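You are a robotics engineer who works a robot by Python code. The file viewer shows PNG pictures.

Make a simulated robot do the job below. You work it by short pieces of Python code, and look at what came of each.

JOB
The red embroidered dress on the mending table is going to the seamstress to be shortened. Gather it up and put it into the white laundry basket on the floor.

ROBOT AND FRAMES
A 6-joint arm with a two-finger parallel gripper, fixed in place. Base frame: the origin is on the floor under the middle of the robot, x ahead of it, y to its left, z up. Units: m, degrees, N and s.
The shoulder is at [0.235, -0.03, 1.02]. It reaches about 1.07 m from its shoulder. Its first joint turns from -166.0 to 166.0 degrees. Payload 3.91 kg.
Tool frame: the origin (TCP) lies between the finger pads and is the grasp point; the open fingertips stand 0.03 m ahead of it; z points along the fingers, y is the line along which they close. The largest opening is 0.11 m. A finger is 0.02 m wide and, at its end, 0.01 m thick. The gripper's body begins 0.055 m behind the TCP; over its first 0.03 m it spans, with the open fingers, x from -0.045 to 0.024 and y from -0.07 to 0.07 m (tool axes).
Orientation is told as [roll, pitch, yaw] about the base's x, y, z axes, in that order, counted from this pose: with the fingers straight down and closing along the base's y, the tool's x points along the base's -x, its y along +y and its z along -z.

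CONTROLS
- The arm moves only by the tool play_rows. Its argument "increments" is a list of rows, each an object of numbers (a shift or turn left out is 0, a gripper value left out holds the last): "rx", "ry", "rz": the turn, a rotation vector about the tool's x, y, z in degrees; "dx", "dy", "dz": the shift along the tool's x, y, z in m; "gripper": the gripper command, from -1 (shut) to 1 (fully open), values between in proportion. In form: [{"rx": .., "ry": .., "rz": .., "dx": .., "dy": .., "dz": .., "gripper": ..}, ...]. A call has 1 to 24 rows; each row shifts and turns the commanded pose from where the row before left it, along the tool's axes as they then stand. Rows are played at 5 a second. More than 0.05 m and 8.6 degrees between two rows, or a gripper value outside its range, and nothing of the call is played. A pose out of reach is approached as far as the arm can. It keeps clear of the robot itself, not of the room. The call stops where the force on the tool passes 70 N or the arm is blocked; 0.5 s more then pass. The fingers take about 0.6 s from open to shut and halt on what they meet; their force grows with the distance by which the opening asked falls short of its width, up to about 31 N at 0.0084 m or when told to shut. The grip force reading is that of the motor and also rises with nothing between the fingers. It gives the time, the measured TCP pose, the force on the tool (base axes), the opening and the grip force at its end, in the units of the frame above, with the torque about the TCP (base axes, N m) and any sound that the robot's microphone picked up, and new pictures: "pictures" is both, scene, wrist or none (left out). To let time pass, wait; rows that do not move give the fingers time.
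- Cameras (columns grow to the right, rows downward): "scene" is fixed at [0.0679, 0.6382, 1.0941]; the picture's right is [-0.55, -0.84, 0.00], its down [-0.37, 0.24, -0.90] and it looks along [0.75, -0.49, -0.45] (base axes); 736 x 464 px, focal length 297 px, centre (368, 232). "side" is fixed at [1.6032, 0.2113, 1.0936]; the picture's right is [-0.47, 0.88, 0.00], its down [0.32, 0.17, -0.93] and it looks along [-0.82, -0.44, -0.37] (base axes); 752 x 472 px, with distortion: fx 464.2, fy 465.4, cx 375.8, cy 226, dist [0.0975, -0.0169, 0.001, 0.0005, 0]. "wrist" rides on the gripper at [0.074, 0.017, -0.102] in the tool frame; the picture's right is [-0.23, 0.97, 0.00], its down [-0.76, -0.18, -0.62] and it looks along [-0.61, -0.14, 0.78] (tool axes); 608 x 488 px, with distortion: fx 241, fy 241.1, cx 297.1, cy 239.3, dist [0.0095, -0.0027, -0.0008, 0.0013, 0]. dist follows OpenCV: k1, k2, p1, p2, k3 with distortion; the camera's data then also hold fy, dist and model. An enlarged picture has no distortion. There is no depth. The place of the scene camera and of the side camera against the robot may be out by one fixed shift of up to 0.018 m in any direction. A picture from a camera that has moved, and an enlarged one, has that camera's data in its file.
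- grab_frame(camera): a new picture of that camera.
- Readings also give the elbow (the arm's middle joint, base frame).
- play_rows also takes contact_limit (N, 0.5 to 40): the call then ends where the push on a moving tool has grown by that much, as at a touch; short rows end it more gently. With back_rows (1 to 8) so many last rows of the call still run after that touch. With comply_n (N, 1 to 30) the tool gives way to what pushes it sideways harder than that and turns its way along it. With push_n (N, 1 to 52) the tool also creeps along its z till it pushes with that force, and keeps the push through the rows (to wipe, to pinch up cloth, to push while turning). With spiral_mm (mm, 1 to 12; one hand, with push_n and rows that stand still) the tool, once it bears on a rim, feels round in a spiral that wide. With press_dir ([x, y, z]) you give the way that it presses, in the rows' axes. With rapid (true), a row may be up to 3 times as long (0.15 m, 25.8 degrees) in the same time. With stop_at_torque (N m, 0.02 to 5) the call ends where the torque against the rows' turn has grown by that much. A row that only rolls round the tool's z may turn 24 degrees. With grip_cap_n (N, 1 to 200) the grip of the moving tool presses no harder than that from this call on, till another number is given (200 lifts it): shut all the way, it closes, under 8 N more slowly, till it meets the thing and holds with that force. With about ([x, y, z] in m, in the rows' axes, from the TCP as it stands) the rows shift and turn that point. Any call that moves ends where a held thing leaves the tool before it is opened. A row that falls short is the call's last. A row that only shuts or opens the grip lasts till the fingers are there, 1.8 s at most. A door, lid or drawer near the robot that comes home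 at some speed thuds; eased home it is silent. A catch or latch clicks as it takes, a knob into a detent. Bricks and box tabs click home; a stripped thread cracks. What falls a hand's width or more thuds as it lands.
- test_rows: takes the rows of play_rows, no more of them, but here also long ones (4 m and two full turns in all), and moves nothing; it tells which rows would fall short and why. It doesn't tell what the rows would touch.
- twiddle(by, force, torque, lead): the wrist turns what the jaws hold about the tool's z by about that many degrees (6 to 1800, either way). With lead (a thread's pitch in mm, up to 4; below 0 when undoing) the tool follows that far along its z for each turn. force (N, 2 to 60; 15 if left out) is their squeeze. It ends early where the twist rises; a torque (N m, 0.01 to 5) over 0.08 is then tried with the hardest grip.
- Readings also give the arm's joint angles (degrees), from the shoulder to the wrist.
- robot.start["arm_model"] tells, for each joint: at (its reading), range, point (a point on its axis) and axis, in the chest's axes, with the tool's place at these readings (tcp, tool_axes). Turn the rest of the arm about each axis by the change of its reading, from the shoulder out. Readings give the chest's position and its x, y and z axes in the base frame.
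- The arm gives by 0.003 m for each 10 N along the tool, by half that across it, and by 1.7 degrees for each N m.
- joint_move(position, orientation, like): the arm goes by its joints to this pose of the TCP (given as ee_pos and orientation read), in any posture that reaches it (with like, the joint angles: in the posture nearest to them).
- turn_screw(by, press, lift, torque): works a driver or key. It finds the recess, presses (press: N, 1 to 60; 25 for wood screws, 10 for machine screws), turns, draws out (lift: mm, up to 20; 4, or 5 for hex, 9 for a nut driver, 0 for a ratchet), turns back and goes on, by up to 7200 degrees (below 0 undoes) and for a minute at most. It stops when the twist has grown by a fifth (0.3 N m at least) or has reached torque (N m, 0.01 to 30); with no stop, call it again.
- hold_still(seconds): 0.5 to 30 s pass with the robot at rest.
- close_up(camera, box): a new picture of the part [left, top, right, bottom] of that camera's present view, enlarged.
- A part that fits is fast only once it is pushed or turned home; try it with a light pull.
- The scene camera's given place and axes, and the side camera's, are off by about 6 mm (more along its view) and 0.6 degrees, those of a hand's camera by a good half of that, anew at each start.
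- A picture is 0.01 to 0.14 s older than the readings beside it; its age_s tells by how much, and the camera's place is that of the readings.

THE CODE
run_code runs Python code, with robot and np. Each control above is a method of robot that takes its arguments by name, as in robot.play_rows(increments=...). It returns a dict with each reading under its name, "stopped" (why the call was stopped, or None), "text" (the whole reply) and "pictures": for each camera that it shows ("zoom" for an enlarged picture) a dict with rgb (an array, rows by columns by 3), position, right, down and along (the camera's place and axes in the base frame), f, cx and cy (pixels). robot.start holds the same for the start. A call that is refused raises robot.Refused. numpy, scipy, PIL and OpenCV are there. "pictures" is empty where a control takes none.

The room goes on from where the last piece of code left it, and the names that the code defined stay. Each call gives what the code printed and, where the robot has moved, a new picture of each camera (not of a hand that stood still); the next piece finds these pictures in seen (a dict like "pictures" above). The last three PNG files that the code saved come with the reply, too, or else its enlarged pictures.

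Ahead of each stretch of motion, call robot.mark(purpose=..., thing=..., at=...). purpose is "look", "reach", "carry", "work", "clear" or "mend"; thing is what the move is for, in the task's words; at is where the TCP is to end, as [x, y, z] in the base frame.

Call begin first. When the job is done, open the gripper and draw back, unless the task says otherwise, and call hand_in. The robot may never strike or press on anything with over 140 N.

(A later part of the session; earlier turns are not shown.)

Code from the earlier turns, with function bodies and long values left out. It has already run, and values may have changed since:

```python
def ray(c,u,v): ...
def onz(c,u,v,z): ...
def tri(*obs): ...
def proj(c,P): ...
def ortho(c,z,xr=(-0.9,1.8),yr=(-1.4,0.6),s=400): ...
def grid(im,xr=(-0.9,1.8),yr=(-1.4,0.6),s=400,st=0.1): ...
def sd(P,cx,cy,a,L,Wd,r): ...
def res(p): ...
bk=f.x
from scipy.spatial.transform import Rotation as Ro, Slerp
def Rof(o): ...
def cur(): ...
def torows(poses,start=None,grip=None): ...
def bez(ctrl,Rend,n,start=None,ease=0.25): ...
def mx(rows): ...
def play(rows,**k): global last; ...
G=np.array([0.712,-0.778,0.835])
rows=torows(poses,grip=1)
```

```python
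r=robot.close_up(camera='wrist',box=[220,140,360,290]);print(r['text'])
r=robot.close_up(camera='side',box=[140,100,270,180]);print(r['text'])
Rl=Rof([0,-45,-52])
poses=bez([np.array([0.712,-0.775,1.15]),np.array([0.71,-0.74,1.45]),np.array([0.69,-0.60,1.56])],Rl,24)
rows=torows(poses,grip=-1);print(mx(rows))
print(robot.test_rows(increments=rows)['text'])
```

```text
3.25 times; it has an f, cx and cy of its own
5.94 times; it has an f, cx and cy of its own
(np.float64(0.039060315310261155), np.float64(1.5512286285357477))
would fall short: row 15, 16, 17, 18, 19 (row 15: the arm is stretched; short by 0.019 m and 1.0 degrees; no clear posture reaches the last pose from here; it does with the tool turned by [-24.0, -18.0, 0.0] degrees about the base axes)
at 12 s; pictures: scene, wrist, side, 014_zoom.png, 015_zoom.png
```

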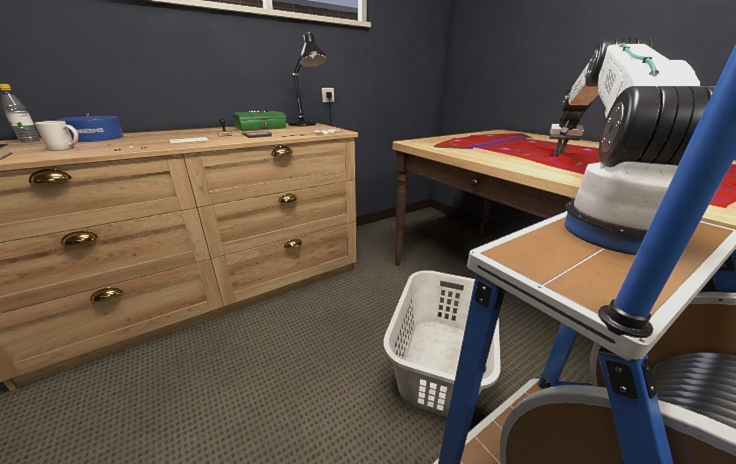

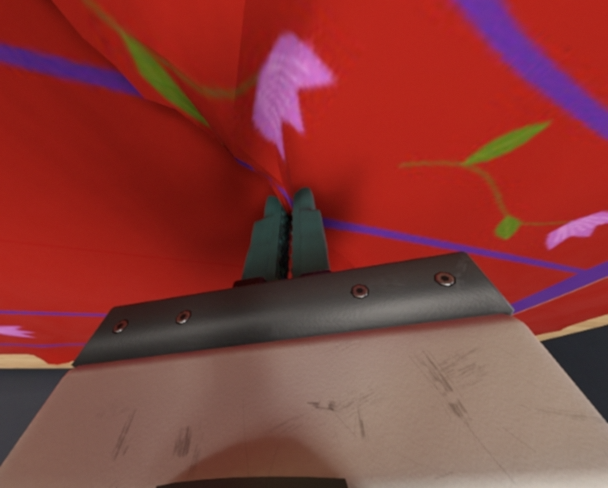

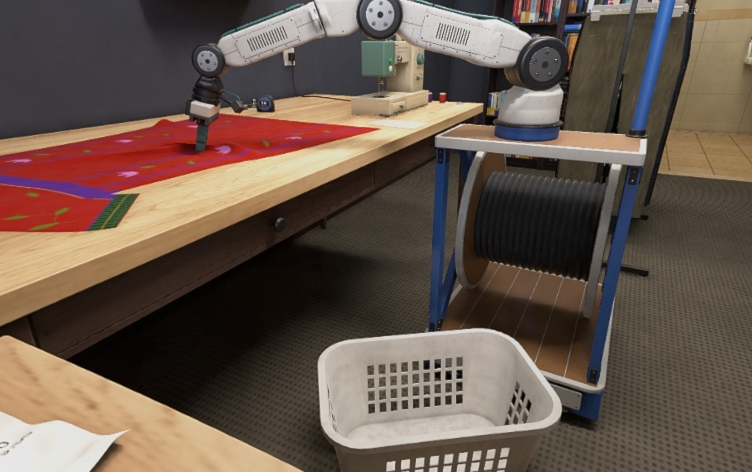

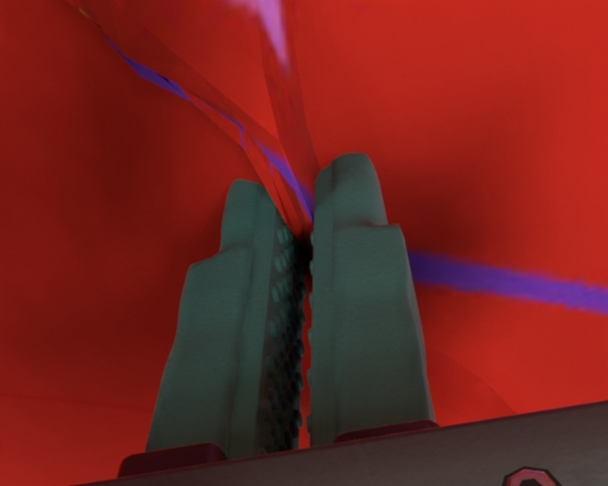

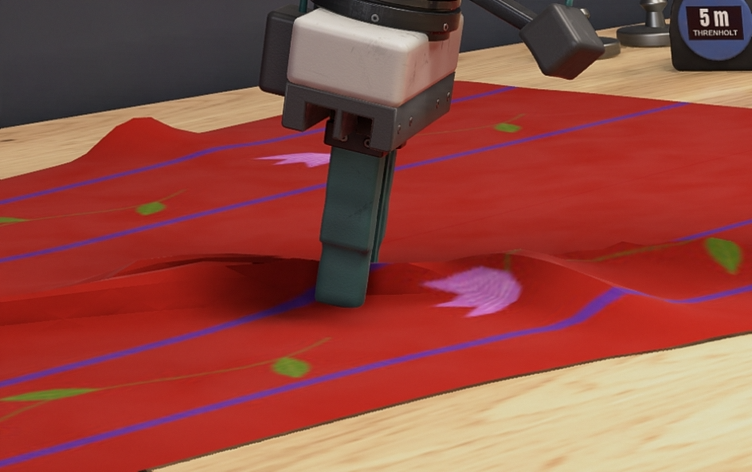

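```python
SH=np.array([0.2355,-0.03,1.02])
def feas(p,R):
    w=p-0.205*R[:,2]-SH;d=np.linalg.norm(w)
    if d>0.864: return d,None
    h=np.r_[w[:2]/np.linalg.norm(w[:2]),0];el=np.arcsin(w[2]/d);a=np.arccos(d/0.864)
    fa=h*np.cos(el-a)+np.array([0,0,np.sin(el-a)])
    return round(d,3),round(np.degrees(np.arccos(fa@R[:,2])),1)
T1=np.array([0.705,-0.735,1.17])
poses=bez([np.array([0.712,-0.778,1.02]),T1],Rof([0,-24,-56]),14,ease=0.35)
rows=torows(poses,grip=-1);print(mx(rows),[feas(*q) for q in poses])
t=robot.test_rows(increments=rows)['text'];print(t)
if t.startswith('every'):
    robot.mark(purpose='carry',thing='red embroidered dress',at=T1.tolist())
    play(rows)
```

```text
(np.float64(0.032523797308148604), np.float64(0.8730805465075941)) [(np.float64(0.834), np.float64(61.0)), (np.float64(0.833), np.float64(61.3)), (np.float64(0.831), np.float64(61.8)), (np.float64(0.83), np.float64(62.7)), (np.float64(0.829), np.float64(63.8)), (np.float64(0.829), np.float64(65.0)), (np.float64(0.829), np.float64(66.3)), (np.float64(0.829), np.float64(67.8)), (np.float64(0.83), np.float64(69.3)), (np.float64(0.831), np.float64(71.0)), (np.float64(0.832), np.float64(72.4)), (np.float64(0.833), np.float64(73.6)), (np.float64(0.834), np.float64(74.4)), (np.float64(0.835), np.float64(74.9))]
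every row is in reach
time: 14.8
ee_pos: [0.7041, -0.7361, 1.1669]
orientation: [0.4, -23.9, -56.1]
contact_force: [0.7, -0.5, -3.1]
wrist_torque: [0.03, 0.05, 0.01]
finger_gap: 0.0047
grip_force: 5.4
joint angles: [56.5, 45.9, 0.0, 41.0, 0.6, 69.2, -0.6]
elbow: [0.42, -0.3116, 1.2888]
joints allow a turn about the tool's z of: [170.0, -170.0]
chest position: [0.2356, 0.0003, 1.0201]
chest axes: [[1.0, 0.0, -0.0001], [0.0, 1.0, 0.0002], [0.0001, -0.0002, 1.0]]
at 15 s; pictures: scene, wrist, side
```

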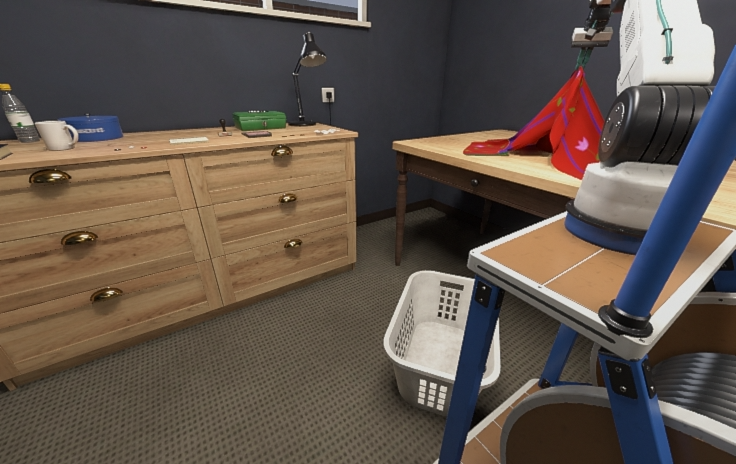

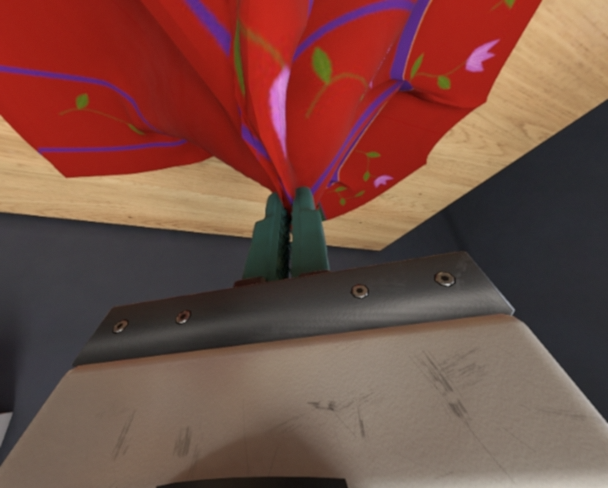

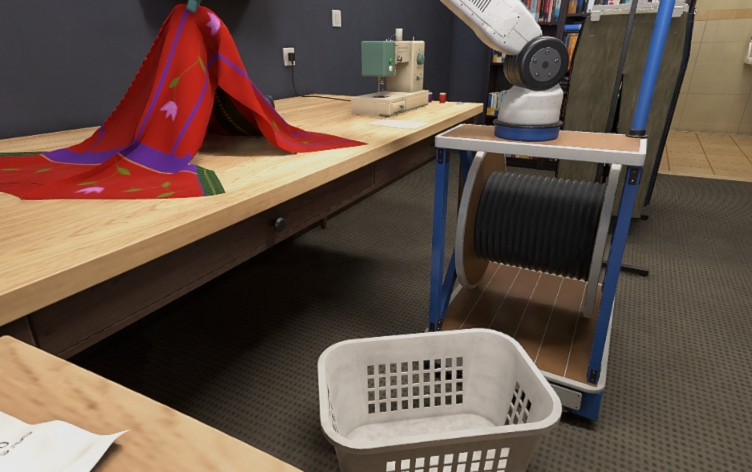

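```python
T2=np.array([0.685,-0.52,1.53]);R2=Rof([0,-42,-52])
poses=bez([np.array([0.70,-0.68,1.42]),T2],R2,16,ease=0.3)
rows=torows(poses,grip=-1);print(mx(rows),[tuple(map(str,feas(*q))) for q in poses])
t=robot.test_rows(increments=rows)['text'];print(t)
if not t.startswith('every'):
    T2=np.array([0.675,-0.47,1.51]);R2=Rof([0,-45,-50])
    poses=bez([np.array([0.695,-0.66,1.37]),T2],R2,16,ease=0.3)
    rows=torows(poses,grip=-1);print(mx(rows),[tuple(map(str,feas(*q))) for q in poses])
    t=robot.test_rows(increments=rows)['text'];print(t)
if t.startswith('every'):
    robot.mark(purpose='carry',thing='red embroidered dress',at=T2.tolist())
    play(rows)
```

```text
(np.float64(0.03457508746825355), np.float64(1.476919947492818)) [('0.835', '75.0'), ('0.836', '75.7'), ('0.838', '76.8'), ('0.84', '78.2'), ('0.843', '79.9'), ('0.846', '81.5'), ('0.849', '83.2'), ('0.851', '84.8'), ('0.852', '86.3'), ('0.853', '87.5'), ('0.854', '88.3'), ('0.853', '88.7'), ('0.851', '88.8'), ('0.85', '88.6'), ('0.848', '88.4'), ('0.847', '88.3')]
every row is in reach
time: 19.5
ee_pos: [0.6853, -0.5189, 1.5288]
orientation: [0.0, -42.0, -52.1]
contact_force: [0.9, -0.5, -3.3]
wrist_torque: [0.03, 0.06, -0.01]
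finger_gap: 0.0047
grip_force: 4.7
joint angles: [46.1, 21.6, 0.0, 34.1, -3.9, 82.5, 4.9]
elbow: [0.3723, -0.171, 1.4027]
joints allow a turn about the tool's z of: [160.0, -170.0]
chest position: [0.2357, 0.0003, 1.0201]
chest axes: [[1.0, 0.0, -0.0002], [0.0, 1.0, 0.0002], [0.0002, -0.0002, 1.0]]
at 20 s; pictures: scene, wrist, side
```

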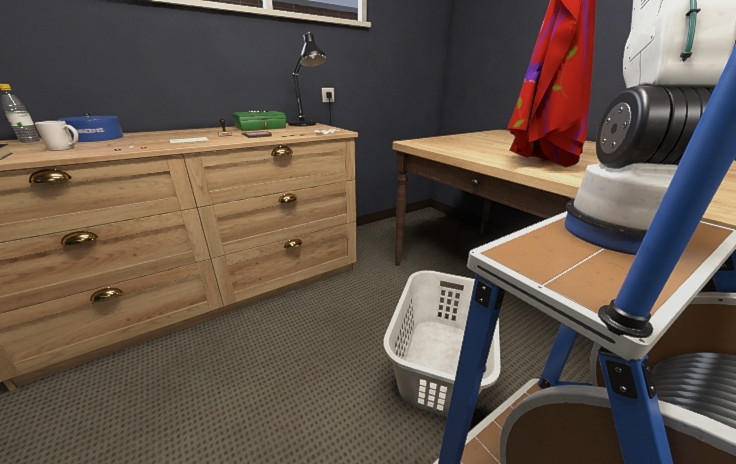

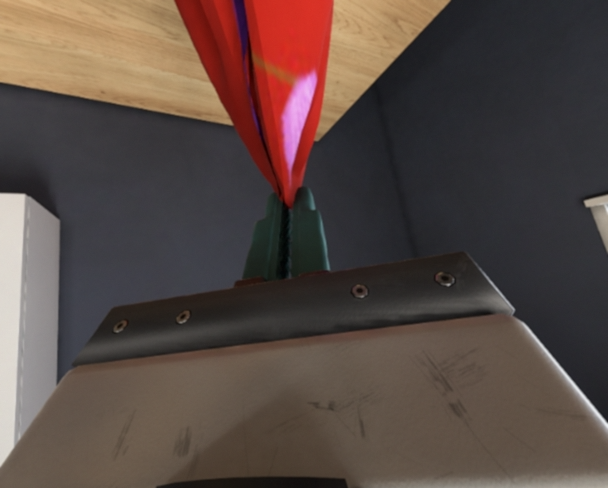

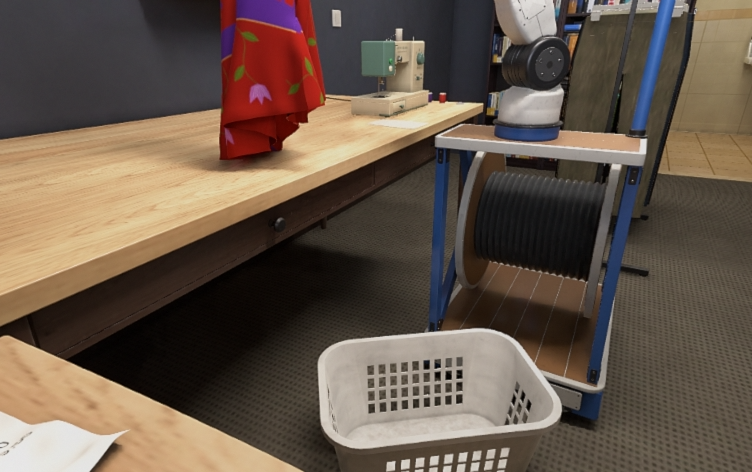

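```python
T3=np.array([0.655,-0.125,1.11]);R3=Rof([0,-15,-52])
poses=bez([np.array([0.665,-0.22,1.57]),np.array([0.655,-0.11,1.55]),T3],R3,24,ease=0.33)
rows=torows(poses,grip=-1);print(mx(rows));print(np.array([q[0] for q in poses]))
t=robot.test_rows(increments=rows)['text'];print(t)
if t.startswith('every'):
    robot.mark(purpose='carry',thing='red embroidered dress',at=T3.tolist())
    play(rows)
```

```text
(np.float64(0.04018532365795952), np.float64(1.476479227100525))
[[ 0.6847 -0.5104  1.53  ]
 [ 0.6838 -0.4969  1.5318]
 [ 0.6825 -0.4784  1.5341]
 [ 0.6809 -0.4549  1.5369]
 [ 0.6789 -0.4262  1.5398]
 [ 0.6765 -0.3924  1.5423]
 [ 0.6738 -0.3535  1.5433]
 [ 0.6709 -0.3135  1.5414]
 [ 0.6679 -0.274   1.5348]
 [ 0.6651 -0.2364  1.5212]
 [ 0.6625 -0.2032  1.4989]
 [ 0.6603 -0.177   1.4687]
 [ 0.6587 -0.1581  1.4333]
 [ 0.6575 -0.145   1.3954]
 [ 0.6567 -0.1361  1.3562]
 [ 0.6561 -0.1303  1.3165]
 [ 0.6556 -0.1266  1.2764]
 [ 0.6553 -0.1246  1.2375]
 [ 0.6552 -0.1238  1.2036]
 [ 0.6551 -0.1237  1.1747]
 [ 0.655  -0.1239  1.1509]
 [ 0.655  -0.1243  1.1322]
 [ 0.655  -0.1247  1.1186]
 [ 0.655  -0.125   1.11  ]]
every row is in reach
time: 28.7
ee_pos: [0.655, -0.1257, 1.1095]
orientation: [-0.3, -15.1, -52.0]
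contact_force: [-0.9, 0.2, -4.2]
wrist_torque: [-0.02, -0.01, -0.03]
finger_gap: 0.0047
grip_force: 4.9
joint angles: [7.7, -7.6, 0.0, 122.6, -13.1, 55.0, 50.8]
elbow: [0.2181, -0.027, 1.4544]
joints allow a turn about the tool's z of: [120.0, -220.0]
chest position: [0.2357, 0.0004, 1.0201]
chest axes: [[1.0, 0.0, -0.0002], [0.0, 1.0, 0.0], [0.0002, 0.0, 1.0]]
at 29 s; pictures: scene, wrist, side
```

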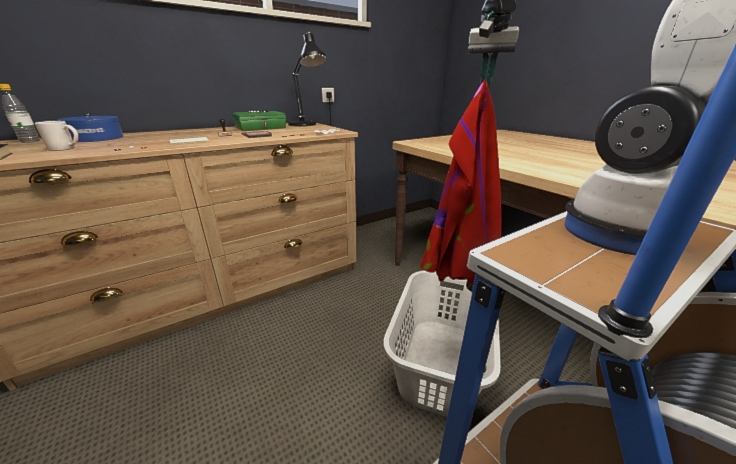

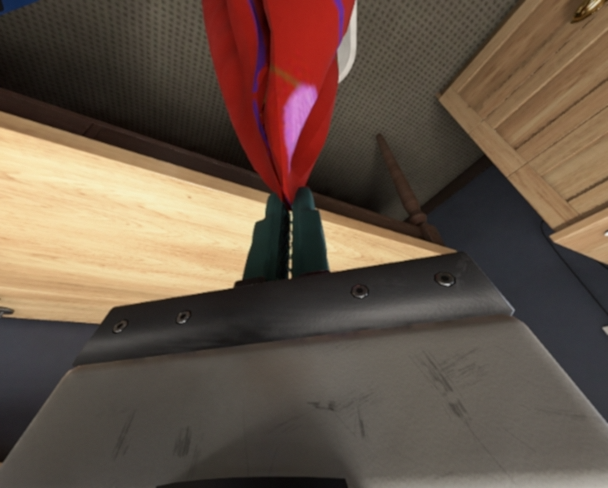

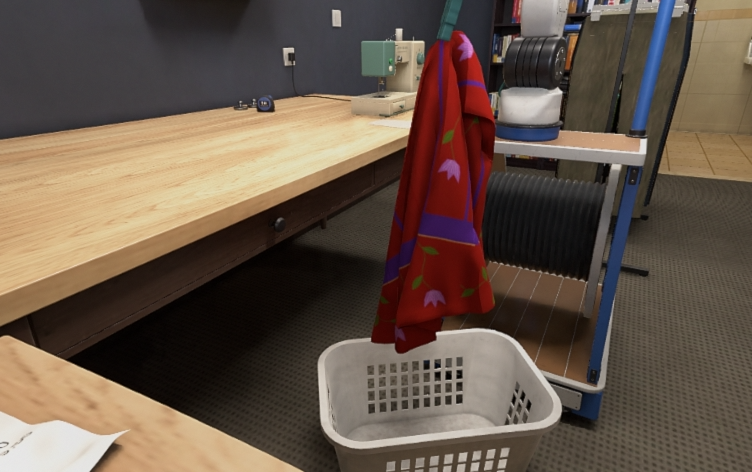

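```python
a=robot.close_up(camera='scene',box=[370,180,540,400])['pictures']['zoom']
b=robot.close_up(camera='side',box=[300,220,580,460])['pictures']['zoom']
C=np.array([bk[0],bk[1],0]);eL=np.array([np.cos(bk[2]),np.sin(bk[2]),0]);eS=np.array([-eL[1],eL[0],0])
def onplane(c,u,v,n,p=C):
    o,r=ray(c,u,v);return o+r*((p-o)@n)/(r@n)
for uv in [(421,268),(501,225),(450,280),(484,80)]:
    q=onplane(seen['scene'],*uv,eL);print(uv,q,(q-C)@eS)
n=np.array([0.94,0.34,0])
for uv in [(371,341),(495,308),(400,353),(443,40)]:
    q=onplane(seen['side'],*uv,n);print(uv,q,(q-C)@eL)
```

```text
(421, 268) [ 0.7562 -0.0582  0.4633] 0.1211711663840291
(501, 225) [ 0.56   -0.2031  0.6848] -0.1226459713928516
(450, 280) [ 0.6661 -0.1248  0.4351] 0.009175154041408663
(484, 80) [ 0.6575 -0.1311  1.1046] -0.0015364882364862808
(371, 341) [ 0.7138 -0.2827  0.3738] 0.15541314146409635
(495, 308) [0.6114 0.0006 0.5001] -0.13330690810002346
(400, 353) [ 0.688  -0.2114  0.3455] 0.08271242673527636
(443, 40) [ 0.6642 -0.1454  1.0935] 0.015434032779289968
at 33 s; pictures: 027_zoom.png, 028_zoom.png
```

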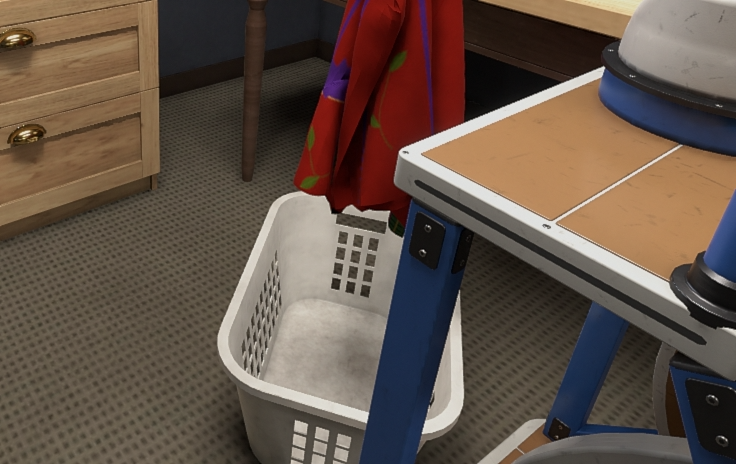

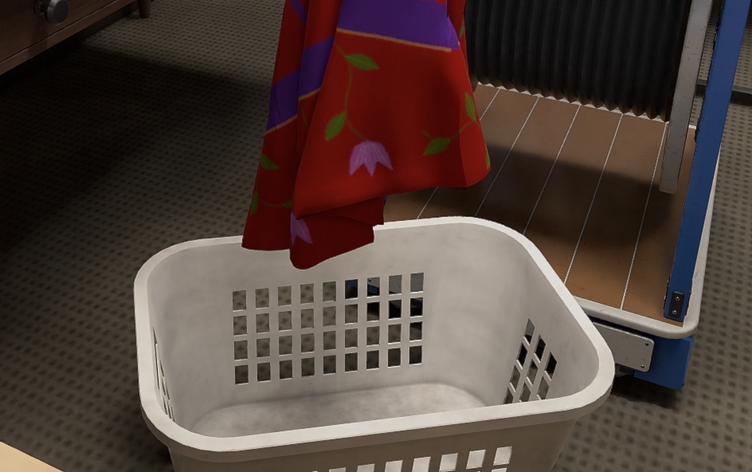

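```python
T4=C+eL*(-0.01)+[0,0,0.50];R4=Rof([0,0,-53])
poses=bez([T4],R4,24,ease=0.25)
rows=torows(poses,grip=-1);print(mx(rows))
t=robot.test_rows(increments=rows)['text'];print(t)
if t.startswith('every'):
    robot.mark(purpose='carry',thing='red embroidered dress',at=T4.tolist())
    play(rows)
```

```text
(np.float64(0.03099225548835649), np.float64(0.7694862172113671))
would fall short: row 20, 23 (row 20: joint 6 at its end (1 is at the shoulder); short by 0.01 m and 1.0 degrees; another posture of the arm reaches the last pose)
at 33 s; pictures: scene, wrist, side
```

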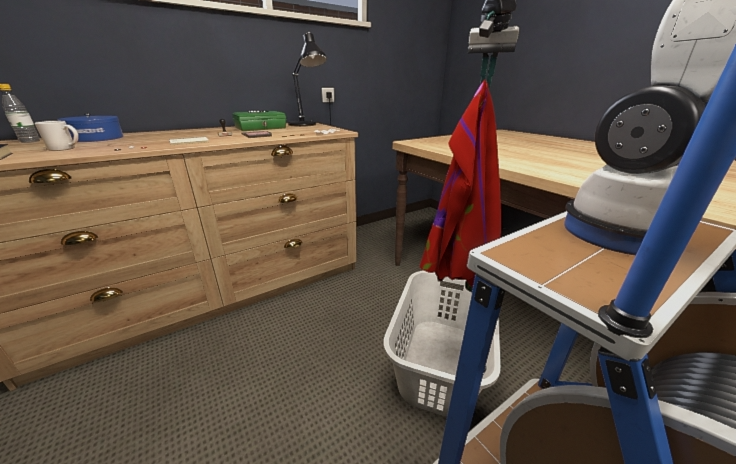

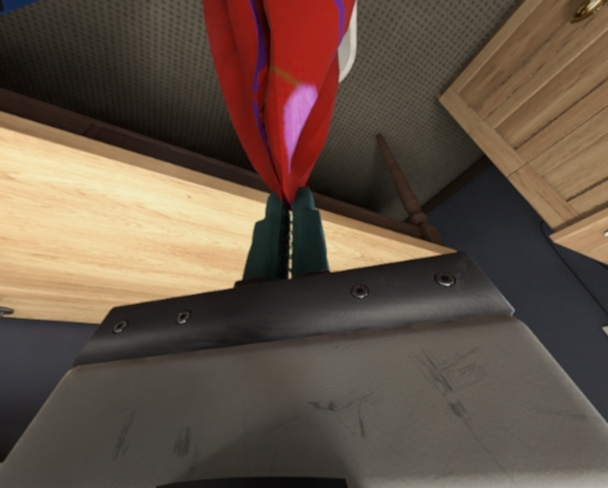

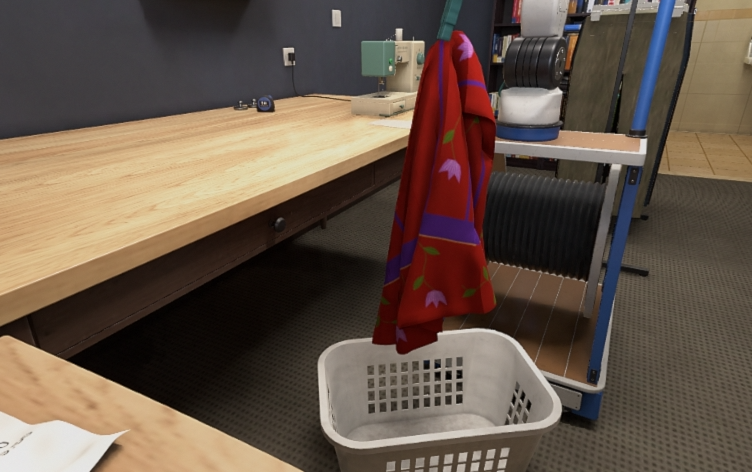

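```python
az=np.radians(-13);ax=np.array([-np.sin(az),np.cos(az),0])
R4=Ro.from_rotvec(ax*np.radians(9)).as_matrix()@Rof([0,0,-52]);print(R4[:,2])
T4=C+eL*(-0.005)+[0.005,0,0.50]
poses=bez([T4],R4,24,ease=0.25)
p0,Rs=cur();sl=Slerp([0,1],Ro.from_matrix([Rs,R4]))
poses=[(q,sl(float(np.sin(min(1,(p0[2]-q[2])/0.5)*np.pi/2))).as_matrix()) for q,_ in poses]
rows=torows(poses,grip=-1);print(mx(rows))
t=robot.test_rows(increments=rows)['text'];print(t)
t2=robot.test_rows(increments=torows(poses[1::2]+[(T4-[0,0,0.15],R4),(T4-[0,0,0.3],R4)]))['text'];print(t2)
if t.startswith('every') and t2.startswith('every'):
    robot.mark(purpose='carry',thing='red embroidered dress',at=T4.tolist())
    play(rows)
```

```text
[-0.1524  0.0352 -0.9877]
(np.float64(0.03099290223981086), np.float64(2.096901365174421))
every row is in reach
every row is in reach
time: 38.1
ee_pos: [0.6616, -0.1228, 0.4992]
orientation: [-5.6, 7.2, -52.3]
contact_force: [-1.3, -0.2, -1.6]
wrist_torque: [-0.02, -0.02, -0.05]
finger_gap: 0.0046
grip_force: 4.6
joint angles: [12.6, 69.6, 0.0, 109.1, 1.7, 10.5, 37.6]
elbow: [0.6408, -0.12, 1.1317]
joints allow a turn about the tool's z of: [130.0, -210.0]
chest position: [0.2357, 0.0004, 1.0201]
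chest axes: [[1.0, 0.0, -0.0002], [0.0, 1.0, 0.0], [0.0002, 0.0, 1.0]]
at 38 s; pictures: scene, wrist, side
```

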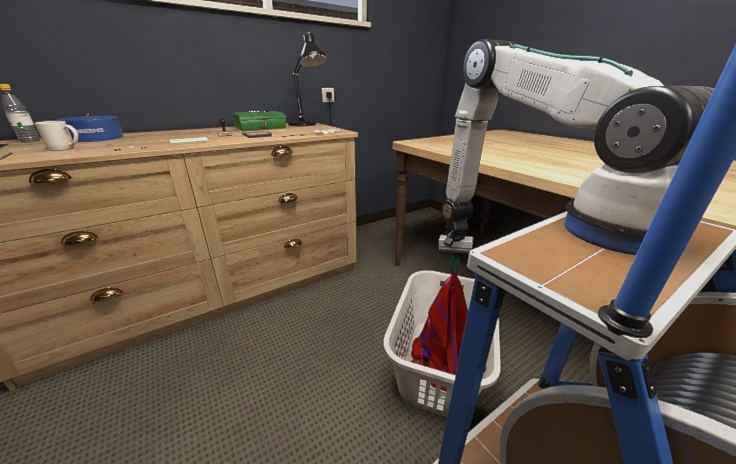

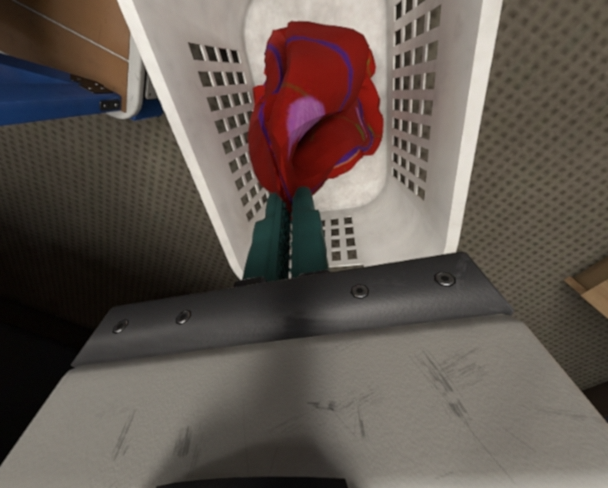

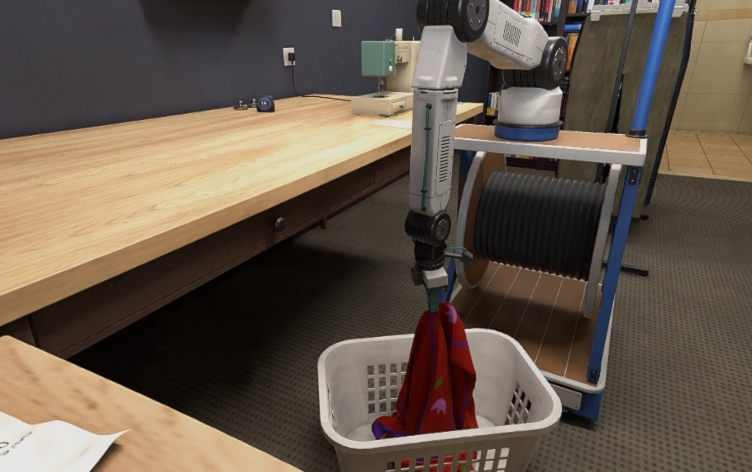

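```python
T5=C+eL*0.05+eS*0.015+[0,0,0.22]
poses=bez([T5],R4,14,ease=0.3)
rows=torows(poses,grip=-1);print(mx(rows))
t=robot.test_rows(increments=rows)['text'];print(t)
if t.startswith('every'):
    robot.mark(purpose='carry',thing='red embroidered dress',at=T5.tolist())
    play(rows)
```

```text
(np.float64(0.025844820343442525), np.float64(0.021651052790553998))
every row is in reach
time: 41.9
ee_pos: [0.7018, -0.1635, 0.2196]
orientation: [-5.6, 7.0, -52.3]
contact_force: [-0.2, -0.4, 0.7]
wrist_torque: [-0.02, 0.0, 0.01]
finger_gap: 0.0042
grip_force: 4.3
joint angles: [15.7, 109.7, 0.0, 58.9, -0.9, 20.3, 37.1]
elbow: [0.6112, -0.1376, 0.8349]
joints allow a turn about the tool's z of: [130.0, -210.0]
chest position: [0.2356, 0.0004, 1.0201]
chest axes: [[1.0, 0.0, -0.0001], [0.0, 1.0, 0.0], [0.0001, 0.0, 1.0]]
at 42 s; pictures: scene, wrist, side
```

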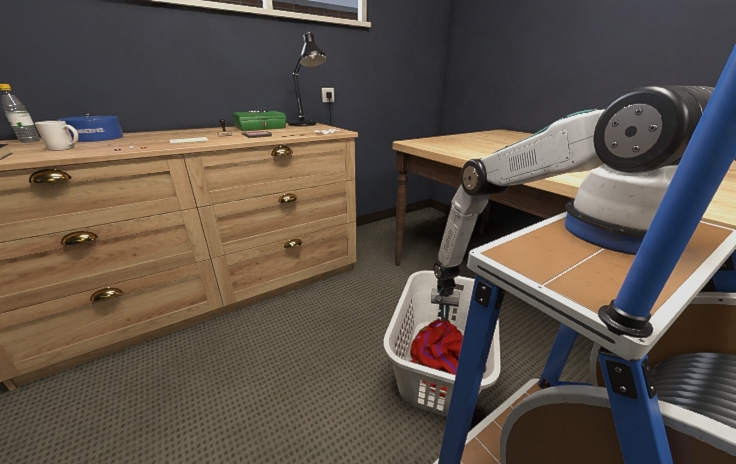

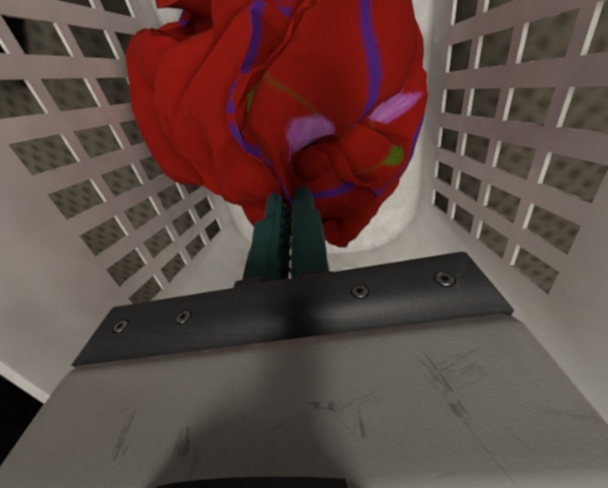

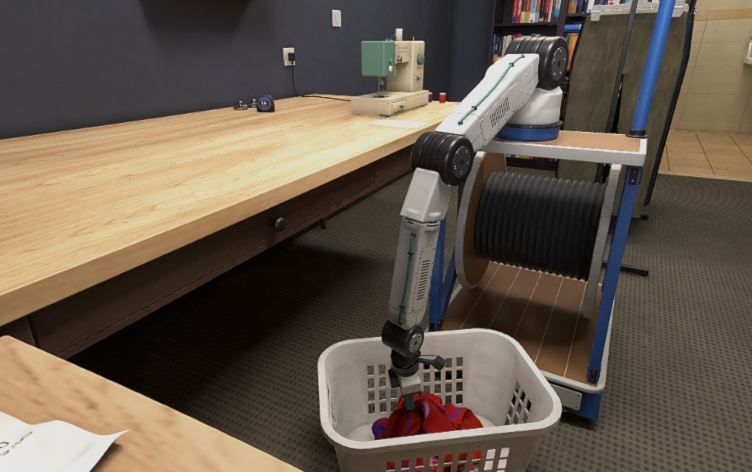

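```python
T6=np.array([0.70,-0.15,0.62])
poses=bez([T6],R4,12,ease=0.3)
rows=[dict(gripper=1)]+torows(poses,grip=1);print(mx(rows[1:]))
t=robot.test_rows(increments=rows)['text'];print(t)
if t.startswith('every'):
    robot.mark(purpose='clear',thing='red embroidered dress',at=T6.tolist())
    play(rows)
    robot.close_up(camera='scene',box=[360,250,540,430]);robot.close_up(camera='side',box=[300,310,580,471])
```

```text
(np.float64(0.042620379139233236), np.float64(0.010626732081554843))
every row is in reach
time: 45.9
ee_pos: [0.6989, -0.1495, 0.6221]
orientation: [-5.5, 7.0, -52.3]
contact_force: [0.1, -0.1, 0.0]
wrist_torque: [-0.01, 0.0, 0.0]
finger_gap: 0.1099
grip_force: 0.0
joint angles: [14.4, 54.8, 0.0, 112.4, -0.3, 21.7, 37.9]
elbow: [0.5983, -0.1209, 1.2351]
joints allow a turn about the tool's z of: [130.0, -210.0]
chest position: [0.2356, 0.0004, 1.0201]
chest axes: [[1.0, 0.0, -0.0001], [0.0, 1.0, 0.0], [0.0001, 0.0, 1.0]]
at 46 s; pictures: scene, wrist, side, 040_zoom.png, 041_zoom.png
```

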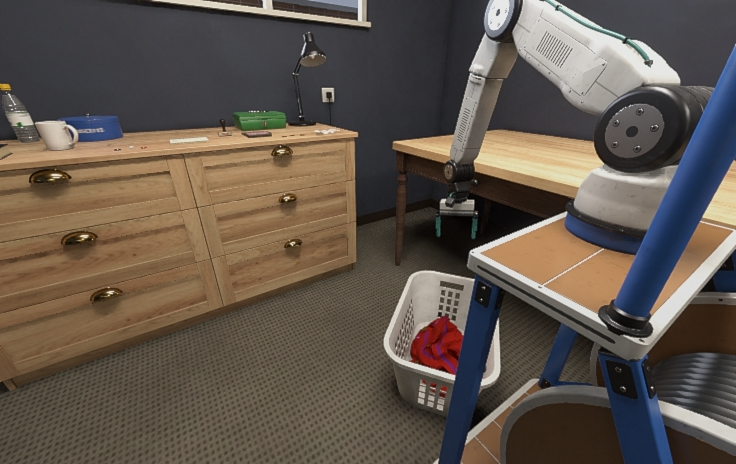

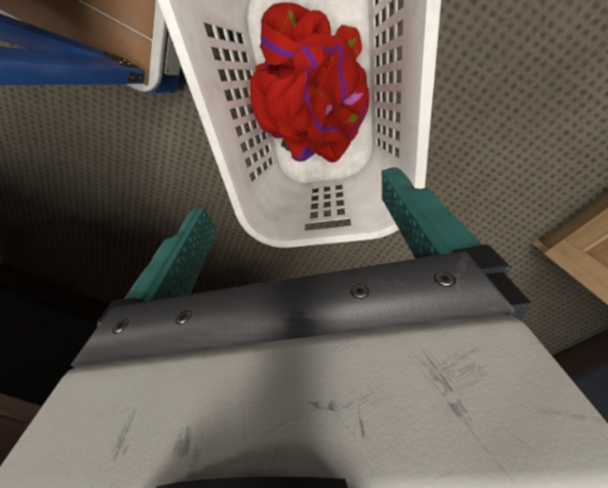

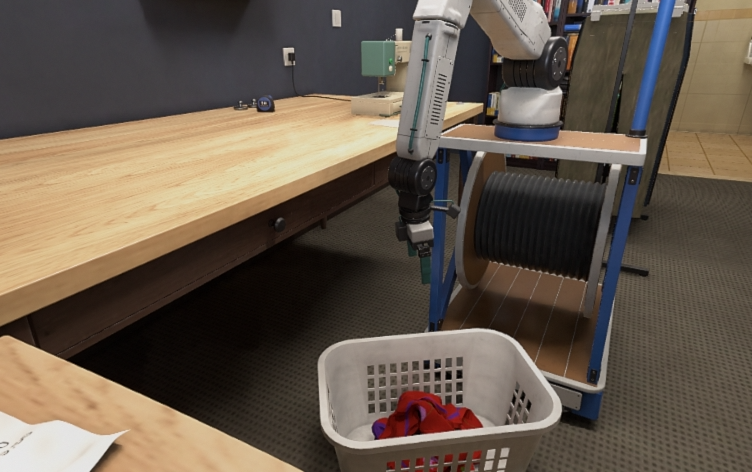

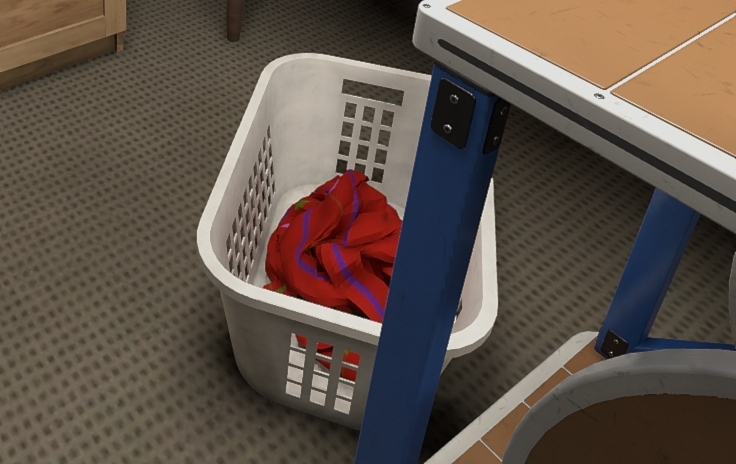

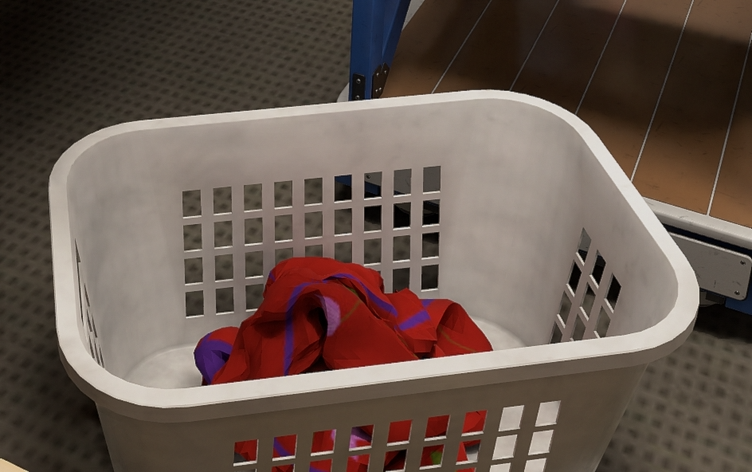

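Request:
hand_in()

```text
Handed in.
```

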